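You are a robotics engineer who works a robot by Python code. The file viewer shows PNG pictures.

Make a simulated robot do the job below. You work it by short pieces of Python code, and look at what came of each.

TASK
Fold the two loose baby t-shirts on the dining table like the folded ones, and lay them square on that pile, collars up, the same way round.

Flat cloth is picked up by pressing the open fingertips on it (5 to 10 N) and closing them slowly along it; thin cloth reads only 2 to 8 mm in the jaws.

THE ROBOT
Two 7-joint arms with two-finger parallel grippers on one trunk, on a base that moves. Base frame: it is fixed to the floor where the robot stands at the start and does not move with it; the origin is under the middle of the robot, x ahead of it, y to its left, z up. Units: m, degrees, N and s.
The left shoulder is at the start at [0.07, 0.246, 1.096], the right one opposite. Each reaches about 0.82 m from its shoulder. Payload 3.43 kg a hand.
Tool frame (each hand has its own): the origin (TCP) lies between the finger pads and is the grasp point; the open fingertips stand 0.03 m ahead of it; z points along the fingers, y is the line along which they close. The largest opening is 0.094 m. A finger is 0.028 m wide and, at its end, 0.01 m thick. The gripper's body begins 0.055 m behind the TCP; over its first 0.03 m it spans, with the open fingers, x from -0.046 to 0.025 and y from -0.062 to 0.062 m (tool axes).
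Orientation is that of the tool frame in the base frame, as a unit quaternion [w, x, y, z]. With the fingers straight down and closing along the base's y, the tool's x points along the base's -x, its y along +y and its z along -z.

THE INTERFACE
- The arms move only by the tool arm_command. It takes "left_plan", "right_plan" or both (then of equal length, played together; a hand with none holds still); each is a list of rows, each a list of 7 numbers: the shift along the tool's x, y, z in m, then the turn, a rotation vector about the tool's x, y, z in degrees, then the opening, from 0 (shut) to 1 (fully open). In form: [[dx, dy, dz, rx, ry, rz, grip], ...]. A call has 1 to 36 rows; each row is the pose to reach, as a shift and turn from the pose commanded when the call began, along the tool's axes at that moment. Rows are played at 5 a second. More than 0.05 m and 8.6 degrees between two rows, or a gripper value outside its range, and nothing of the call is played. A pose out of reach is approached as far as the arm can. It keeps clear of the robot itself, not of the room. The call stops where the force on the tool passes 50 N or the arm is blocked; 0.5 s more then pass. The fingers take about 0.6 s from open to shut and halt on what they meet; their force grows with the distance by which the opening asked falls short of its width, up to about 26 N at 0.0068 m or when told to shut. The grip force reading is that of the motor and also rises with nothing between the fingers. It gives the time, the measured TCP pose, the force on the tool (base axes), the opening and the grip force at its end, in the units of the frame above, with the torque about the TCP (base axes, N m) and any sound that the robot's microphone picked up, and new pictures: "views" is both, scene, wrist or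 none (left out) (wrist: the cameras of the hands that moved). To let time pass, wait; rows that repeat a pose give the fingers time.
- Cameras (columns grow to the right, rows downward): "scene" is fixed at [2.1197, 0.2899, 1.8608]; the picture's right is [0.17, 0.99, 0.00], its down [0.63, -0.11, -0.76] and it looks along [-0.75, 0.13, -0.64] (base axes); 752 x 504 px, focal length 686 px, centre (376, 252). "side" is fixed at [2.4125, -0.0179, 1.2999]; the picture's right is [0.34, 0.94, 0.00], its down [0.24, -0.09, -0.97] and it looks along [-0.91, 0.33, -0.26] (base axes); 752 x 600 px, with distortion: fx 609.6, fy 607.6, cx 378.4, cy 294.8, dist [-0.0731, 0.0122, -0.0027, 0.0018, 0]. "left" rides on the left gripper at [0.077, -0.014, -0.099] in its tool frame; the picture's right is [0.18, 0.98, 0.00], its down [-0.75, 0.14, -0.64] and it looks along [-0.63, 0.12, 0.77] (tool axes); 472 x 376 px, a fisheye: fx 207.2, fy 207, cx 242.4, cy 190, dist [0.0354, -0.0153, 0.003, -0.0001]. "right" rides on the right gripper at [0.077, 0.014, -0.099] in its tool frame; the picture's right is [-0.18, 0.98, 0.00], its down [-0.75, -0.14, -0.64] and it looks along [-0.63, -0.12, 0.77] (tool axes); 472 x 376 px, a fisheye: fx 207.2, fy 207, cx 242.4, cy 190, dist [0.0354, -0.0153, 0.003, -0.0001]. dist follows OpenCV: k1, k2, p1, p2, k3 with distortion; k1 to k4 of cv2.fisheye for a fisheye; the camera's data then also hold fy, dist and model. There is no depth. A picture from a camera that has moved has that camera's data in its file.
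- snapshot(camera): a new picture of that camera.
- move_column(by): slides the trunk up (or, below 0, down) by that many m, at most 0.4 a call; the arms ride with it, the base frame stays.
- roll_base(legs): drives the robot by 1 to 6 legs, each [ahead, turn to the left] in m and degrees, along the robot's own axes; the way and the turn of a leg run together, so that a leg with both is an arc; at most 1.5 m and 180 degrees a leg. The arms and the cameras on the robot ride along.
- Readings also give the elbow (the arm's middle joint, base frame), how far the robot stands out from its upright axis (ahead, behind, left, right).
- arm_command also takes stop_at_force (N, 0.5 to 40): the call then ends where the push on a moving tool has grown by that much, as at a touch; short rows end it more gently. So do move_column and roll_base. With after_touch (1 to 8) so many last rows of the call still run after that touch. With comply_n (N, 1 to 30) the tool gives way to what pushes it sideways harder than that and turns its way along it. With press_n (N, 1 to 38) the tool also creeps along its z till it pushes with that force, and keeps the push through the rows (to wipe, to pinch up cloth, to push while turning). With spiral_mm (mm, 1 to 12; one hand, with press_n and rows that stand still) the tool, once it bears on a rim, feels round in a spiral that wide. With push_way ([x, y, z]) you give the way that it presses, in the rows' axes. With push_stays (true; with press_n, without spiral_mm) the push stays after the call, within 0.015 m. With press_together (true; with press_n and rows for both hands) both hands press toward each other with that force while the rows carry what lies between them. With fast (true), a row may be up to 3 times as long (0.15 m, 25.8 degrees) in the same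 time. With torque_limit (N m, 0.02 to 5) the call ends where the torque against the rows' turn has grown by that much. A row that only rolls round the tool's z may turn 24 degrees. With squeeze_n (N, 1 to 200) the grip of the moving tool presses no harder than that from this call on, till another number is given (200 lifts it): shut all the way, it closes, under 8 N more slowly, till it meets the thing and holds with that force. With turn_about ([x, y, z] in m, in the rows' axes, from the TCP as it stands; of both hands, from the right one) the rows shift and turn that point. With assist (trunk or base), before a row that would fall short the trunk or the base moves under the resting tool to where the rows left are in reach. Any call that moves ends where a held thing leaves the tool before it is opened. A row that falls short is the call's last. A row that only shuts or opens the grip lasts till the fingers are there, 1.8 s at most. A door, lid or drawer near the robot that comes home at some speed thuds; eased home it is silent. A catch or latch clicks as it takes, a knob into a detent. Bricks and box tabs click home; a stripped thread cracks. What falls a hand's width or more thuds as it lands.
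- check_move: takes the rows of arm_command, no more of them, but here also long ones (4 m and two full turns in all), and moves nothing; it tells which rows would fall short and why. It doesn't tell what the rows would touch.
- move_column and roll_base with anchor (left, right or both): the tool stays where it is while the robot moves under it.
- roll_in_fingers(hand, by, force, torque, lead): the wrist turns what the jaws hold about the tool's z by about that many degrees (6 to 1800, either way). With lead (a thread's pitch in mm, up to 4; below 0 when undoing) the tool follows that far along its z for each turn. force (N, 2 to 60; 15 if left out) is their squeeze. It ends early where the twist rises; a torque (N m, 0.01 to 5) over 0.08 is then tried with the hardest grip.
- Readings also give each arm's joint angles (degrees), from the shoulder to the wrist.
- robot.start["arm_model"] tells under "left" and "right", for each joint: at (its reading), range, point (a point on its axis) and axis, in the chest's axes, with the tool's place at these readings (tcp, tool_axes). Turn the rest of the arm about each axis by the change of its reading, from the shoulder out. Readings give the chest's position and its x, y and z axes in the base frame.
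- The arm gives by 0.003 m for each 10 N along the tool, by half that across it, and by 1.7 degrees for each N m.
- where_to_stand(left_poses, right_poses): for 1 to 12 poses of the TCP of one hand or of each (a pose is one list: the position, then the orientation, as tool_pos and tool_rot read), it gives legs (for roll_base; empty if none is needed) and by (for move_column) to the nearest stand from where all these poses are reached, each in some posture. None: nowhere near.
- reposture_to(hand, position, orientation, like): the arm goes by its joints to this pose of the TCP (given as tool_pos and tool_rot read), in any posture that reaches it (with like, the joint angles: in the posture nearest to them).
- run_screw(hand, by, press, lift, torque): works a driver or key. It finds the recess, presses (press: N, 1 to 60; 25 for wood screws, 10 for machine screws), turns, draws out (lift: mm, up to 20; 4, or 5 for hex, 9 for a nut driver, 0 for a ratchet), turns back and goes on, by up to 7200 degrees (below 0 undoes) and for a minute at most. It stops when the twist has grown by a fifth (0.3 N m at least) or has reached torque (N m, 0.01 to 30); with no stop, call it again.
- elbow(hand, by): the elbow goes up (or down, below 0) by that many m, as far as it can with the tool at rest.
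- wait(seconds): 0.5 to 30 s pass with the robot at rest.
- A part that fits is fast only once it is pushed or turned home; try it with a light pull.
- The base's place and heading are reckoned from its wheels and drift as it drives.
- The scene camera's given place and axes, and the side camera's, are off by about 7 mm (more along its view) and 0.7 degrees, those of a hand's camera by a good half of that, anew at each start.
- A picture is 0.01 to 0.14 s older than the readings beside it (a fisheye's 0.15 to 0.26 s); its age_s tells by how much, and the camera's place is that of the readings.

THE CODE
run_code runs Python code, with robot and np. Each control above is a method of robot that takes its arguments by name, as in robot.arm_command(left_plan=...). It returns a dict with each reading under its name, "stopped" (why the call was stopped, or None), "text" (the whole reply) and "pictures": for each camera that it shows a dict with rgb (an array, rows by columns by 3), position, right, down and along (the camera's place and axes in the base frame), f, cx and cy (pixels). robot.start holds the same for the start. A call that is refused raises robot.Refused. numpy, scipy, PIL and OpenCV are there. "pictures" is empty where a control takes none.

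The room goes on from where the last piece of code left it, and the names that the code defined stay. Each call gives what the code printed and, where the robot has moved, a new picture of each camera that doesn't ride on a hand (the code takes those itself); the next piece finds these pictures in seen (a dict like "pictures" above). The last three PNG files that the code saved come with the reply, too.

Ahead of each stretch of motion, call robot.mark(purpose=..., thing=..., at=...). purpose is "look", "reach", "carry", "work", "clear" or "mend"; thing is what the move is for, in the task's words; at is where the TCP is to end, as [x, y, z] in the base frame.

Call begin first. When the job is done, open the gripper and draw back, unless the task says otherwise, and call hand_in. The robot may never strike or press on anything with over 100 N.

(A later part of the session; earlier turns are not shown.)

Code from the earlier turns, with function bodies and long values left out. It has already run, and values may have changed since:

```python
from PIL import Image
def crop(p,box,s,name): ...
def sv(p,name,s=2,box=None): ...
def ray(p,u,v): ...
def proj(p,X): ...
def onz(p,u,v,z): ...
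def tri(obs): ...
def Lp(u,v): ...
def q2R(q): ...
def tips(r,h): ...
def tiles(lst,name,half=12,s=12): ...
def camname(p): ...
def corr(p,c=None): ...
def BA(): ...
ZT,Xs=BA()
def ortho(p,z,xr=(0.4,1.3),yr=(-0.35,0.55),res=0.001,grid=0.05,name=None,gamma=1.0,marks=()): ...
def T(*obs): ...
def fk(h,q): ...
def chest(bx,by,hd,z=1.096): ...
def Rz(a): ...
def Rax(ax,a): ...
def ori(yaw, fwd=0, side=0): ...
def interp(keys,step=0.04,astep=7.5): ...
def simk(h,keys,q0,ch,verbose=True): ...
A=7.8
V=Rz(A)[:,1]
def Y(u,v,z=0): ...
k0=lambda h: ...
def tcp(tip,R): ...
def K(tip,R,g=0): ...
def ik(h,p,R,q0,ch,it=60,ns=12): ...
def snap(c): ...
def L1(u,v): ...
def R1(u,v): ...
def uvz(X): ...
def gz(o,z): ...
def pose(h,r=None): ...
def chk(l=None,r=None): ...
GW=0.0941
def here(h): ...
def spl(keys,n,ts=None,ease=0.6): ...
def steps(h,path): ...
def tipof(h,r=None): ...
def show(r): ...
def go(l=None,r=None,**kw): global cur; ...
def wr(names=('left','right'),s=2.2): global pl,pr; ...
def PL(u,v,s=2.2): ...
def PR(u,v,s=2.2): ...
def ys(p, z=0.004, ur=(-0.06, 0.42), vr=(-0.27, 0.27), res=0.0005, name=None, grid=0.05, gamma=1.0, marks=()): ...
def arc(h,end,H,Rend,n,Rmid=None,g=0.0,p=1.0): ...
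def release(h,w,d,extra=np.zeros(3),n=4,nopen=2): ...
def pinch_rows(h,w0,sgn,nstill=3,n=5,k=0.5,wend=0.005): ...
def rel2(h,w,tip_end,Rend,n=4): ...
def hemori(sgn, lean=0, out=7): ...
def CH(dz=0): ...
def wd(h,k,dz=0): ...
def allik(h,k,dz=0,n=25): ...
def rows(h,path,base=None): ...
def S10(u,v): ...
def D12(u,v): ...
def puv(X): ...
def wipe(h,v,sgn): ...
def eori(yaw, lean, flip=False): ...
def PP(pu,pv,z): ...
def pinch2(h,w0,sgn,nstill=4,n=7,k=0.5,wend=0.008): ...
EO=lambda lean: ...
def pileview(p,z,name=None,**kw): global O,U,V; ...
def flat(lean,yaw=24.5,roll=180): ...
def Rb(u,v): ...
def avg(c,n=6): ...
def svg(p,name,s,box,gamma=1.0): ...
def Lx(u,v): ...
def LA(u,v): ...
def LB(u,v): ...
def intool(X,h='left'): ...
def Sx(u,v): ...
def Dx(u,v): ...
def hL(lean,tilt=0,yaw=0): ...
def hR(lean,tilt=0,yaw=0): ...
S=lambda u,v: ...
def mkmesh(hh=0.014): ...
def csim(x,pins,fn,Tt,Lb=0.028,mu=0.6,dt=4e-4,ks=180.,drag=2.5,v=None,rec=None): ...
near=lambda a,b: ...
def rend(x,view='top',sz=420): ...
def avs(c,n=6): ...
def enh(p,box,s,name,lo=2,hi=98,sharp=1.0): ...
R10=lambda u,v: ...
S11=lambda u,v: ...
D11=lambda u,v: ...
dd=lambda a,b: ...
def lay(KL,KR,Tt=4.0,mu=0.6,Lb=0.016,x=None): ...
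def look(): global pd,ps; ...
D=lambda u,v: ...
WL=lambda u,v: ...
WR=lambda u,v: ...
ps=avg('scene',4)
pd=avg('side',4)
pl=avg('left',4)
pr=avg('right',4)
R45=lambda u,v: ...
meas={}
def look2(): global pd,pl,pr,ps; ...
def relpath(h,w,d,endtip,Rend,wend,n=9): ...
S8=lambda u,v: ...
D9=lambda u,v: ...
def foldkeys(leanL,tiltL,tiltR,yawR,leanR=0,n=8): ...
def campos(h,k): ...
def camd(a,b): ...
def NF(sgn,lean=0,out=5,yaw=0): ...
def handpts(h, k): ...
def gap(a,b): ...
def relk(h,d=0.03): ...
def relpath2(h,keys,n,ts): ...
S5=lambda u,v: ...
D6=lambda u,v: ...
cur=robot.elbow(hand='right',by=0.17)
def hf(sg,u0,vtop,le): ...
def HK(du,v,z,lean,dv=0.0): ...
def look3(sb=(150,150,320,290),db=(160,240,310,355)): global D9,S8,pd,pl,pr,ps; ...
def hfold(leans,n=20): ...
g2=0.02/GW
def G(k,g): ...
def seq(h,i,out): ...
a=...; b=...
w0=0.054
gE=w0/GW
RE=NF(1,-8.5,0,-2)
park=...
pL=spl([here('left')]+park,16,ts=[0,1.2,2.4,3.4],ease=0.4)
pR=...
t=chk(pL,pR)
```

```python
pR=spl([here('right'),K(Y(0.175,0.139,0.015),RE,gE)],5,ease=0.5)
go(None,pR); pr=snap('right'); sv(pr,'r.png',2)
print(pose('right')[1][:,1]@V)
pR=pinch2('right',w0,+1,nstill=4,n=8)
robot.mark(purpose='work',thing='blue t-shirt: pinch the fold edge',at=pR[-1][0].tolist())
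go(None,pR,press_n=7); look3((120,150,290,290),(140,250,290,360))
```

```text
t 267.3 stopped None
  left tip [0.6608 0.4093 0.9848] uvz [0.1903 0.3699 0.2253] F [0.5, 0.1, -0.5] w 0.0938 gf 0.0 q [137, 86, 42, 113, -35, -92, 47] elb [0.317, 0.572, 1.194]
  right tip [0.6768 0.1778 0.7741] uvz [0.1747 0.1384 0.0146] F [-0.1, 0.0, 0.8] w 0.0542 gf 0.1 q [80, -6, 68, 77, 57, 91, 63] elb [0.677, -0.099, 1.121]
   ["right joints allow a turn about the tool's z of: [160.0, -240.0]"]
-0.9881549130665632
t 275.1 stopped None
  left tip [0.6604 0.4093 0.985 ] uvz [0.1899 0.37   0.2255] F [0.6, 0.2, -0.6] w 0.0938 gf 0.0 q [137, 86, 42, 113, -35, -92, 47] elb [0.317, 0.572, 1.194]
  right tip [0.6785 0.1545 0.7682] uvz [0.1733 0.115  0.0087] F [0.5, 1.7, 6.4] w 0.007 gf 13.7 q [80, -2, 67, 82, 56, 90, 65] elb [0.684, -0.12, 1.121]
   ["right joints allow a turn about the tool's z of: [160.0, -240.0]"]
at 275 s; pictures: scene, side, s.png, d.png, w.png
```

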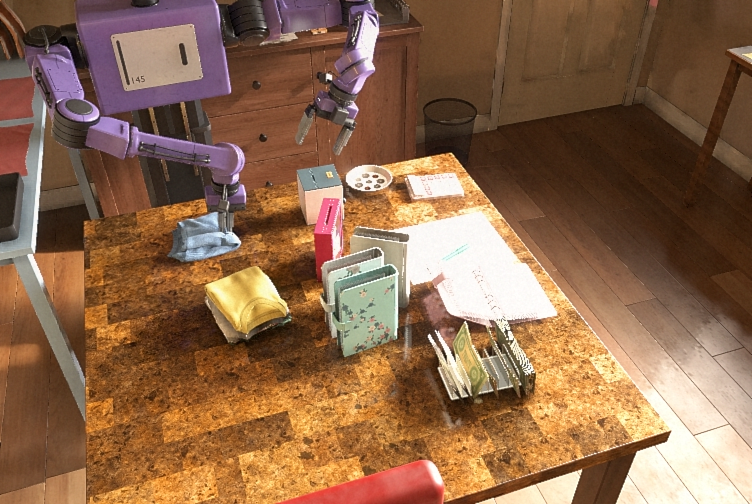

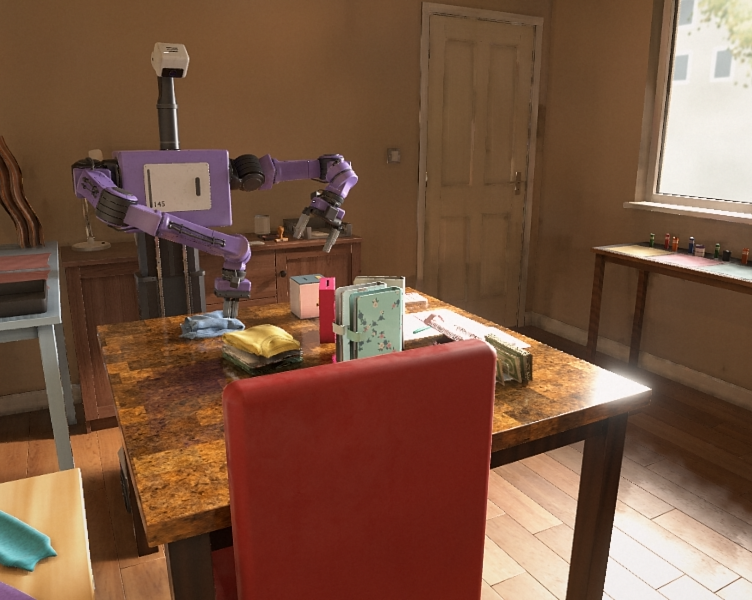

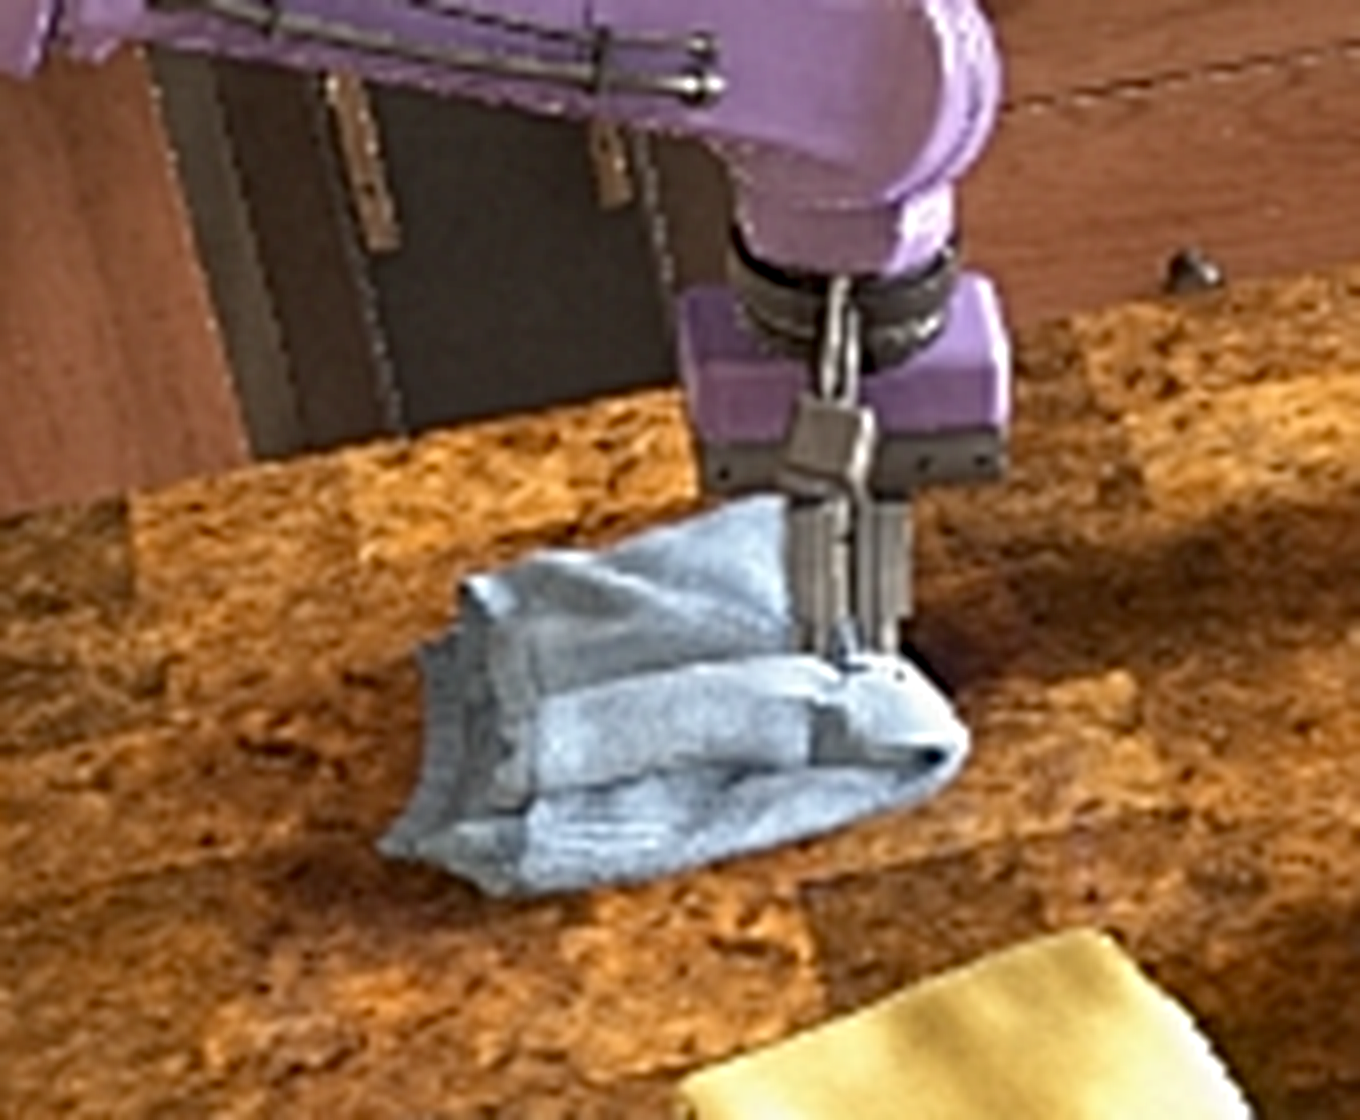

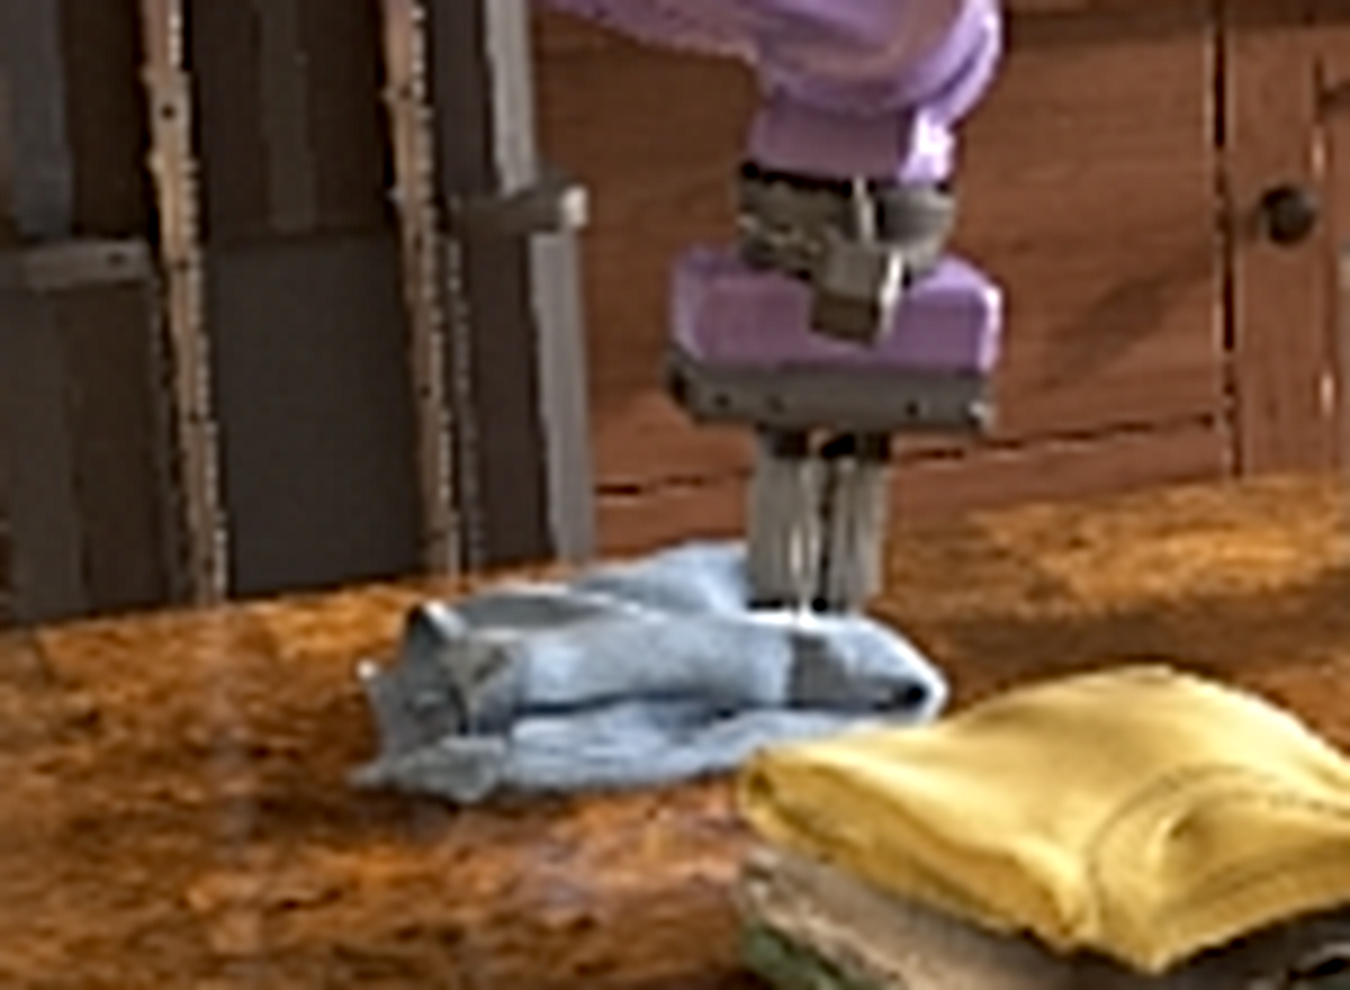

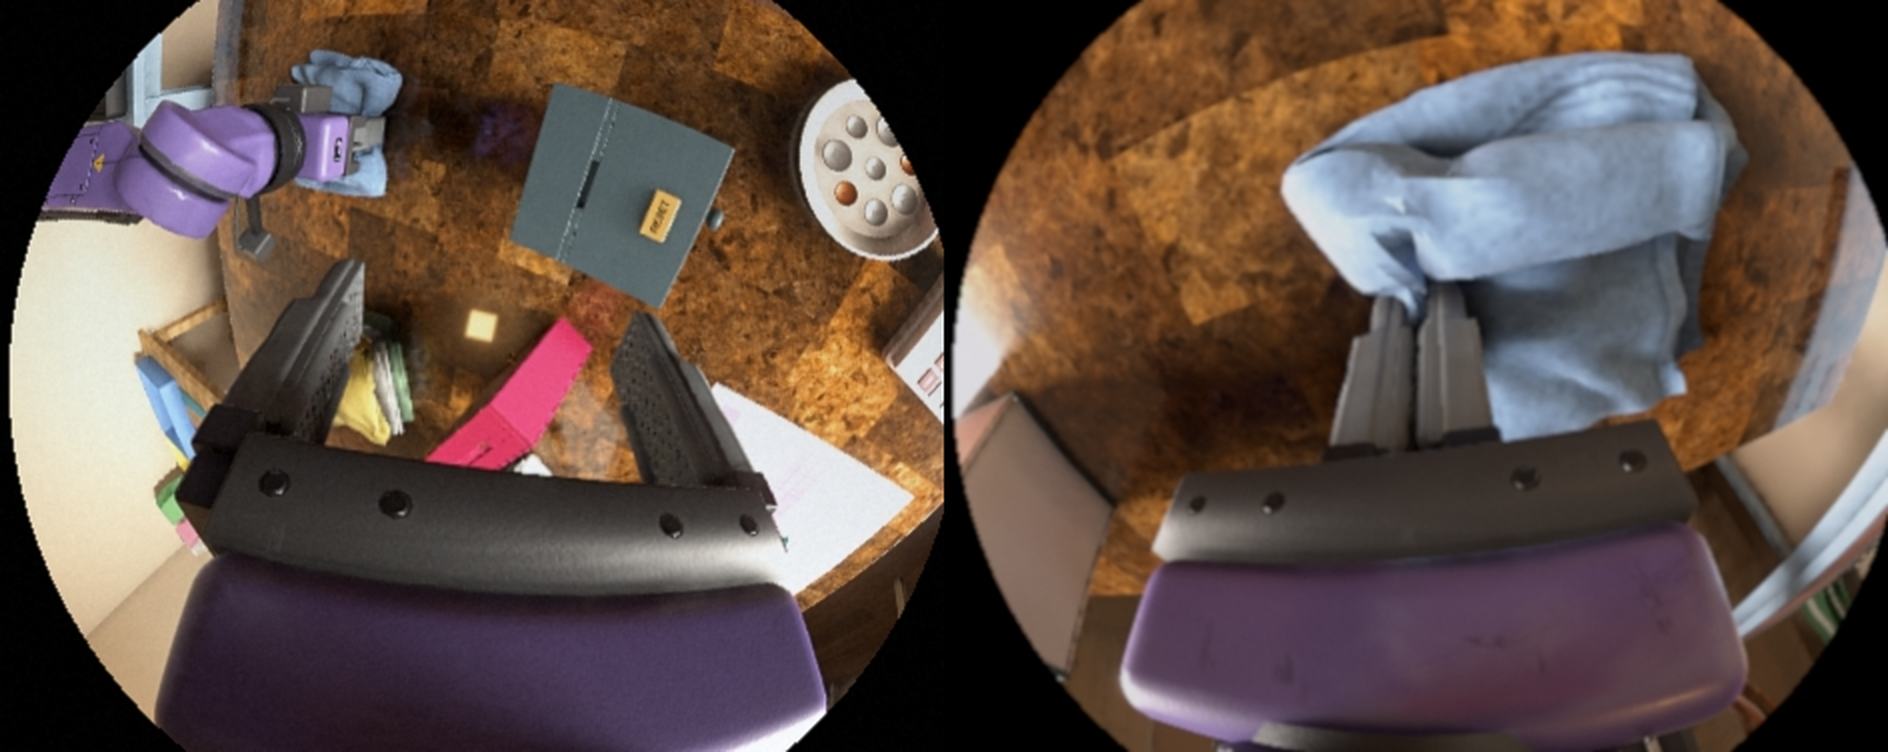

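```python
E=lambda l,y=24.5:eori(y,l,False)
print(np.abs(eori(A+88,-8.5,False)-RE).max())
ks=[here('right'),K(Y(0.174,0.103,0.06),E(-10,95)),K(Y(0.177,0.068,0.135),E(-5,90)),K(Y(0.215,0.05,0.205),E(8,68)),K(PP(-0.06,-0.02,0.238),E(32,38)),K(PP(0.085,-0.004,0.24),E(55))]
pR=spl(ks,30,ease=0.5); print(steps('right',pR),min(gap(here('left'),k) for k in pR))
t=chk(None,pR)
def look4(sb=(170,150,340,360),db=(190,220,340,390)):
    global ps,pd,pl,pr,S8,D9
    ps=avg('scene',3); pd=avg('side',3); pl=avg('left',3); pr=avg('right',3)
    enh(ps,sb,6,'s.png',sharp=0.4,lo=1,hi=99.5); enh(pd,db,7,'d.png',sharp=0.4,lo=1,hi=99.5)
    S8=lambda u,v:(ps,sb[0]+u/6,sb[1]+v/6); D9=lambda u,v:(pd,db[0]+u/7,db[1]+v/7)
    Image.fromarray(np.hstack([pl['rgb'],pr['rgb']])).resize((1888,752),Image.LANCZOS).save('w.png')
if 'every row' in t:
    robot.mark(purpose='carry',thing='folded blue t-shirt onto the pile',at=K(PP(0.018,-0.004,0.094),E(70))[0].tolist())
    go(None,pR); look4()
```

```text
3.191891195797325e-16
(np.float64(0.022), np.float64(5.7)) 0.114
every row is in reach
t 281.6 stopped None
  left tip [0.661  0.4095 0.9847] uvz [0.1905 0.3701 0.2252] F [0.5, 0.4, -0.4] w 0.0938 gf 0.2 q [137, 86, 42, 113, -35, -92, 47] elb [0.317, 0.572, 1.194]
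  right tip [0.9998 0.2017 0.9959] uvz [0.4979 0.1182 0.2364] F [1.3, -0.6, 0.0] w 0.0046 gf 25.6 q [82, 11, 91, 72, 18, 63, 137] elb [0.699, -0.179, 1.143]
   ["right joints allow a turn about the tool's z of: [80.0, -270.0]"]
at 282 s; pictures: scene, side, s.png, d.png, w.png
```

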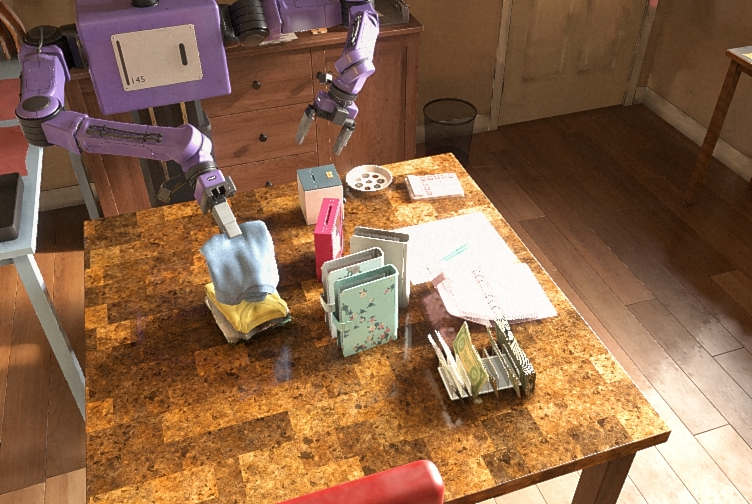

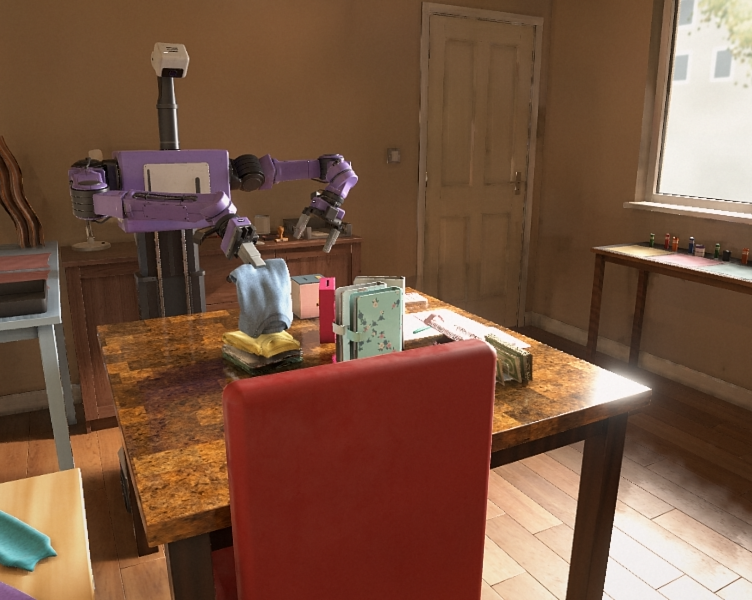

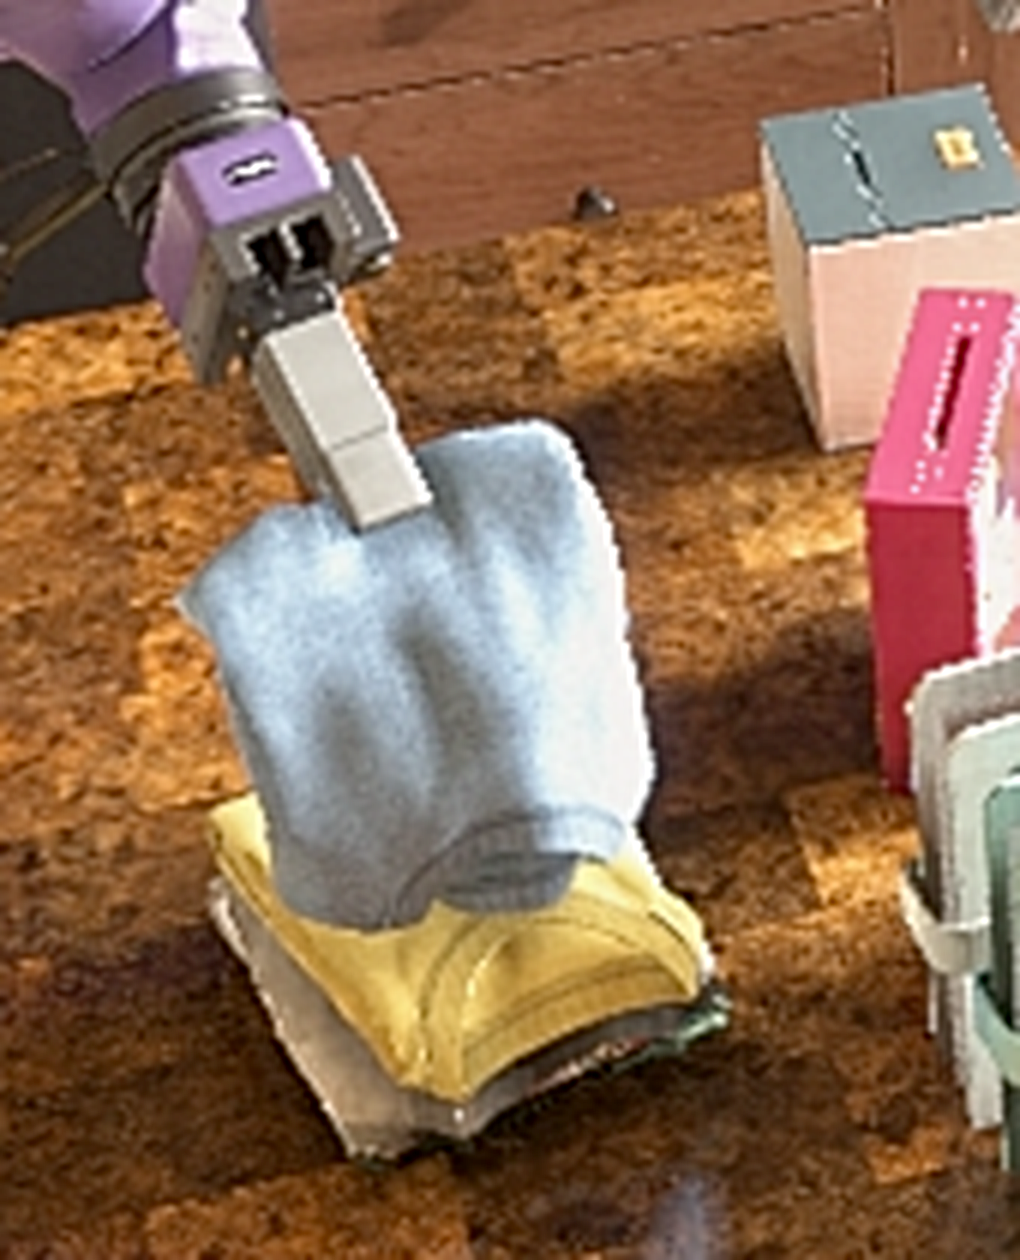

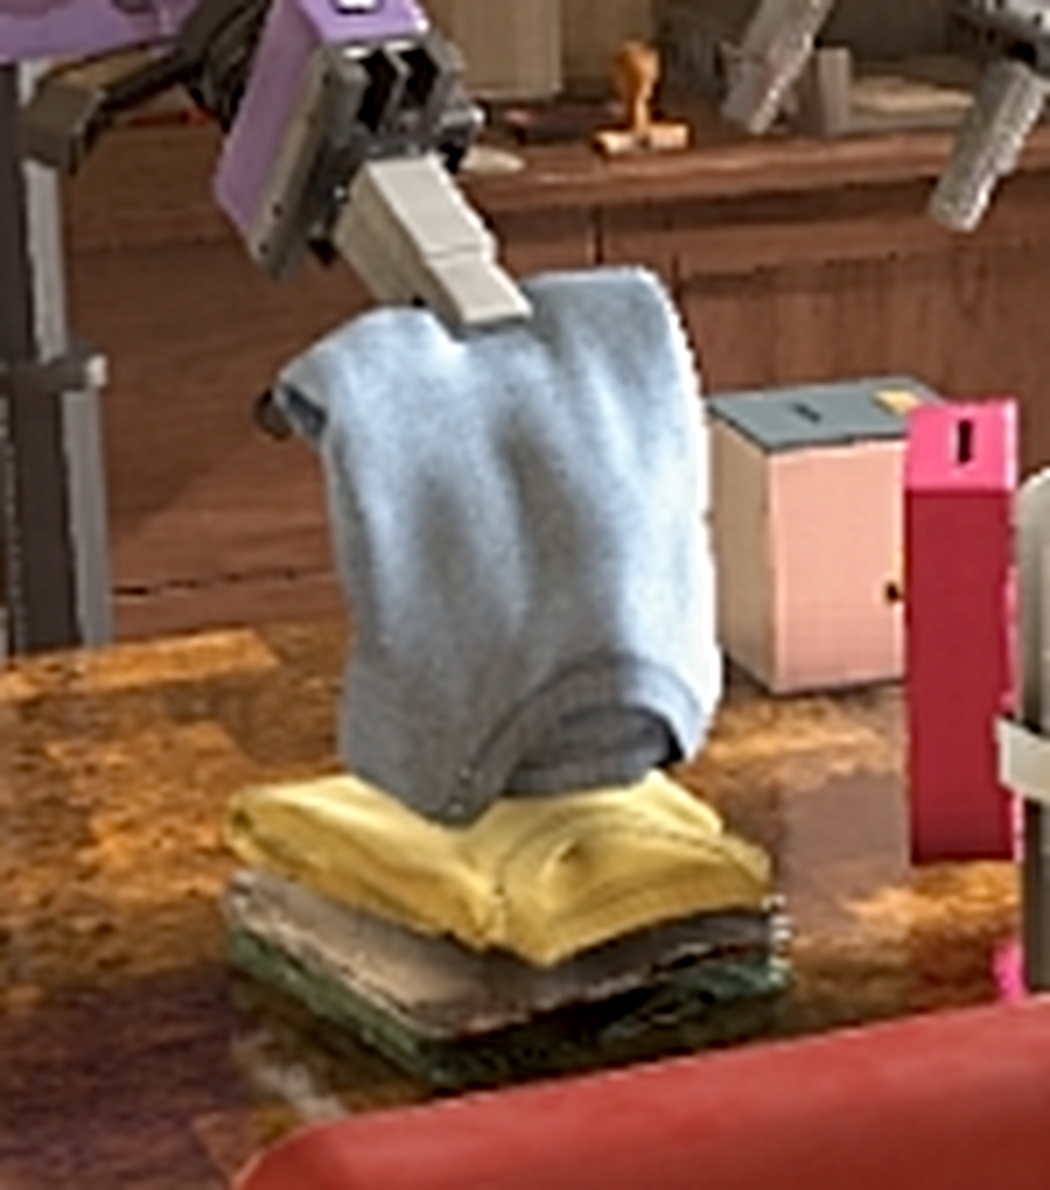

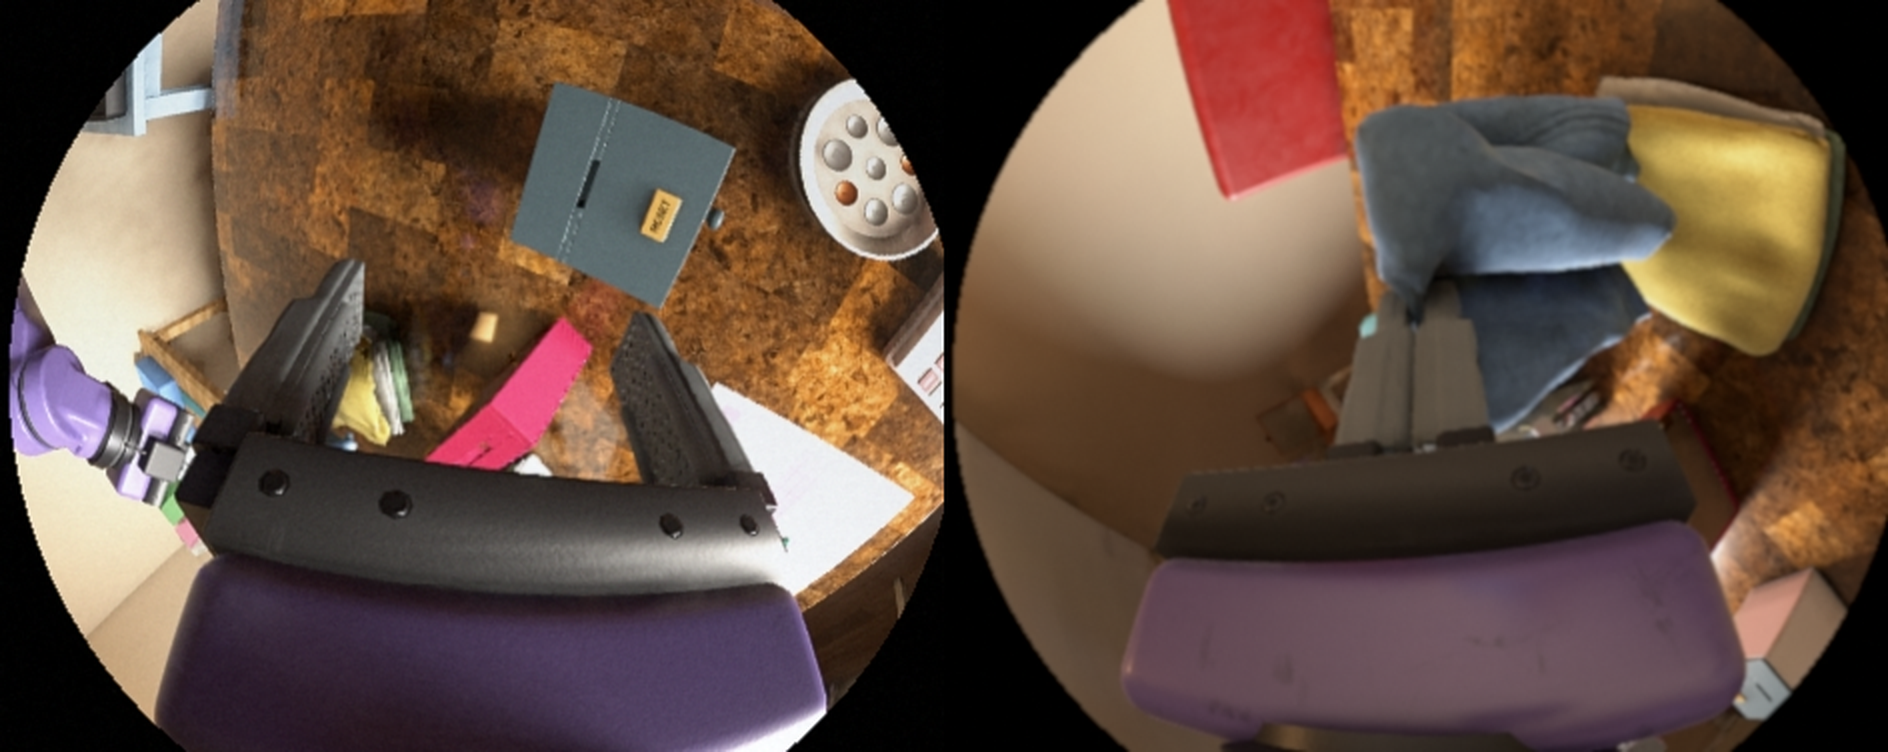

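```python
print(puv(tipof('right')))
for n,o in {'collarR':(S8(415,920),D9(465,827)),'collarL':(S8(612,862),D9(688,765)),'shR':(S8(282,900),D9(345,768)),'shL':(S8(655,780),D9(720,690)),'neck':(S8(535,850),D9(612,705)),'foldR':(S8(178,600),D9(258,405),WR(1365,120)),'foldL':(S8(545,422),D9(640,268)),'hemmid':(S8(520,910),D9(600,790)),
   'yNearR':(S8(212,815),D9(228,805),WR(1828,140)),'yColR':(S8(462,1098),D9(548,962)),'yColL':(S8(700,985),D9(768,895)),'beigeFarR':(S8(352,1155),D9(432,1035),WR(1603,80))}.items():
    r=T(*o); meas[n]=puv(r[0]); print(n,meas[n],r[1])
enh(pr,(190,20,460,230),5,'r.png',sharp=0.6,lo=1,hi=99.5); enh(pl,(140,140,240,240),9,'l.png',sharp=0.6,lo=1,hi=99.5);
print(puv(pr['position']))
```

```text
[ 0.0845 -0.007   0.2364]
collarR [ 0.0866 -0.0249  0.0694] [0.0017, 0.0017]
collarL [0.1198 0.0429 0.0854] [0.0009, 0.0009]
shR [ 0.0818 -0.0689  0.0997] [0.0006, 0.0006]
shL [0.1082 0.0677 0.1045] [0.0004, 0.0004]
neck [0.1262 0.0099 0.115 ] [0.0011, 0.0011]
foldR [ 0.0787 -0.0844  0.2369] [0.0054, 0.0114, 0.0071]
foldL [0.0796 0.0587 0.2536] [0.0012, 0.0012]
hemmid [0.123  0.0037 0.0858] [0.0007, 0.0007]
yNearR [-0.0113 -0.0631  0.064 ] [0.0044, 0.0015, 0.005]
yColR [ 0.1545 -0.0416  0.0434] [0.0005, 0.0005]
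yColL [0.1508 0.0549 0.0418] [0.0014, 0.0014]
beigeFarR [ 0.1439 -0.0816  0.027 ] [0.0021, 0.0021, 0.0008]
[-0.0304 -0.0837  0.2986]
at 282 s; pictures: r.png, l.png
```

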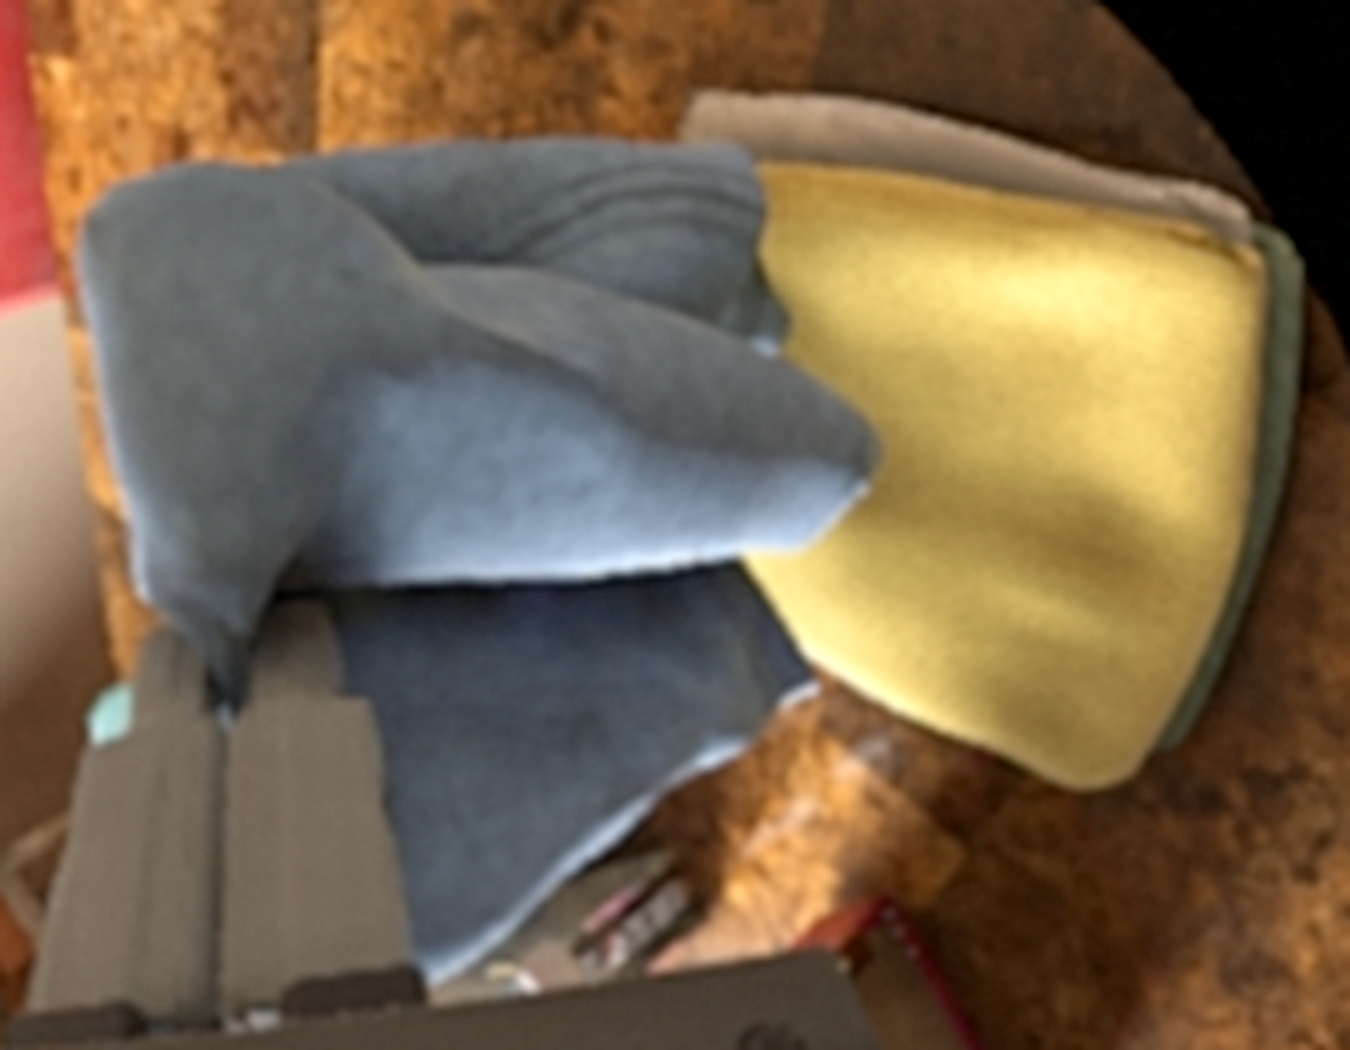

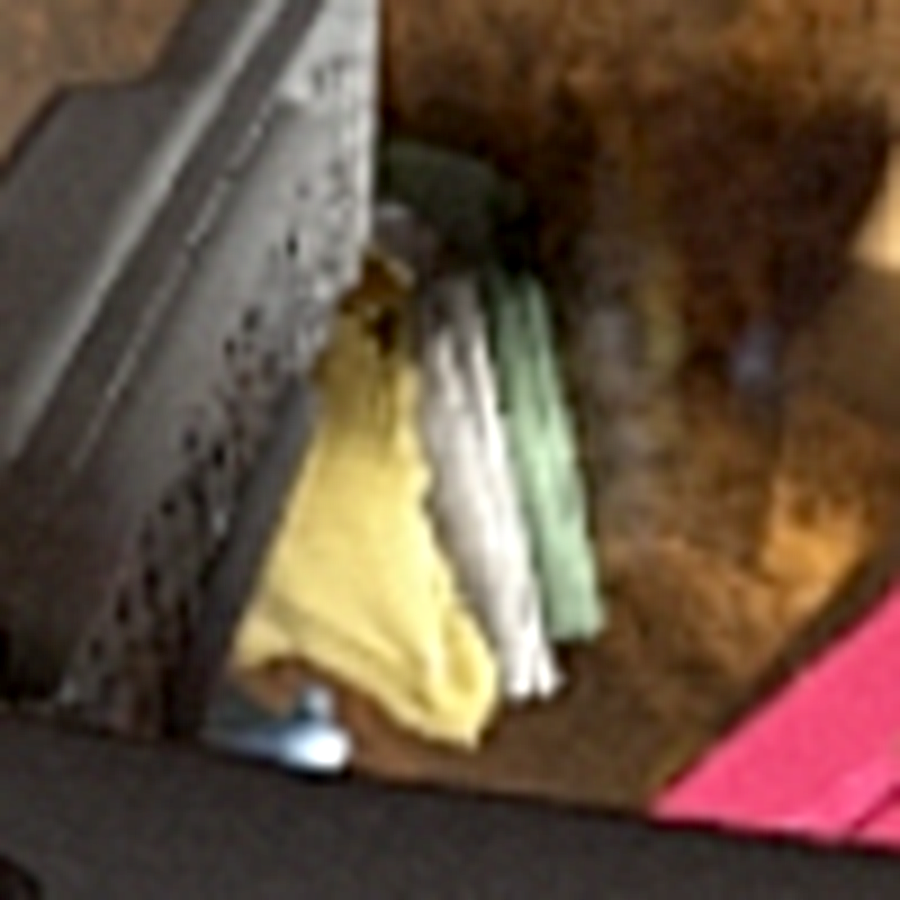

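```python
print([puv(gz(WR(*p),ZT+z)) for p,z in (((1675,225),0.12),((1650,317),0.11))])
pR=spl([here('right'),K(PP(0.10,-0.007,0.243),E(70)),K(PP(0.118,-0.009,0.238),E(85))],8,ease=0.5); print(steps('right',pR))
rest=[K(PP(u,-0.006,z),E(l)) for u,z,l in ((.125,.2,85),(.09,.18,85),(.055,.15,84),(.025,.118,82),(.006,.095,80),(-0.04,0.103,80))]
t=chk(None,pR+rest)
if 'every row' in t:
    go(None,pR); look4()
```

```text
[array([ 0.0457, -0.0195,  0.12  ]), array([0.0588, 0.0412, 0.11  ])]
(np.float64(0.006), np.float64(5.5))
every row is in reach
t 284.5 stopped None
  left tip [0.6609 0.4092 0.9847] uvz [0.1904 0.3698 0.2252] F [0.3, 0.6, -0.4] w 0.0938 gf 0.1 q [137, 86, 41, 113, -35, -92, 47] elb [0.317, 0.572, 1.194]
  right tip [1.0315 0.2138 0.998 ] uvz [0.531  0.1259 0.2385] F [1.9, -1.2, -0.4] w 0.0046 gf 26.1 q [62, 8, 104, 66, -38, 47, 167] elb [0.669, -0.169, 1.051]
   ["right joints allow a turn about the tool's z of: [40.0, -260.0]"]
at 285 s; pictures: scene, side, s.png, d.png, w.png
```

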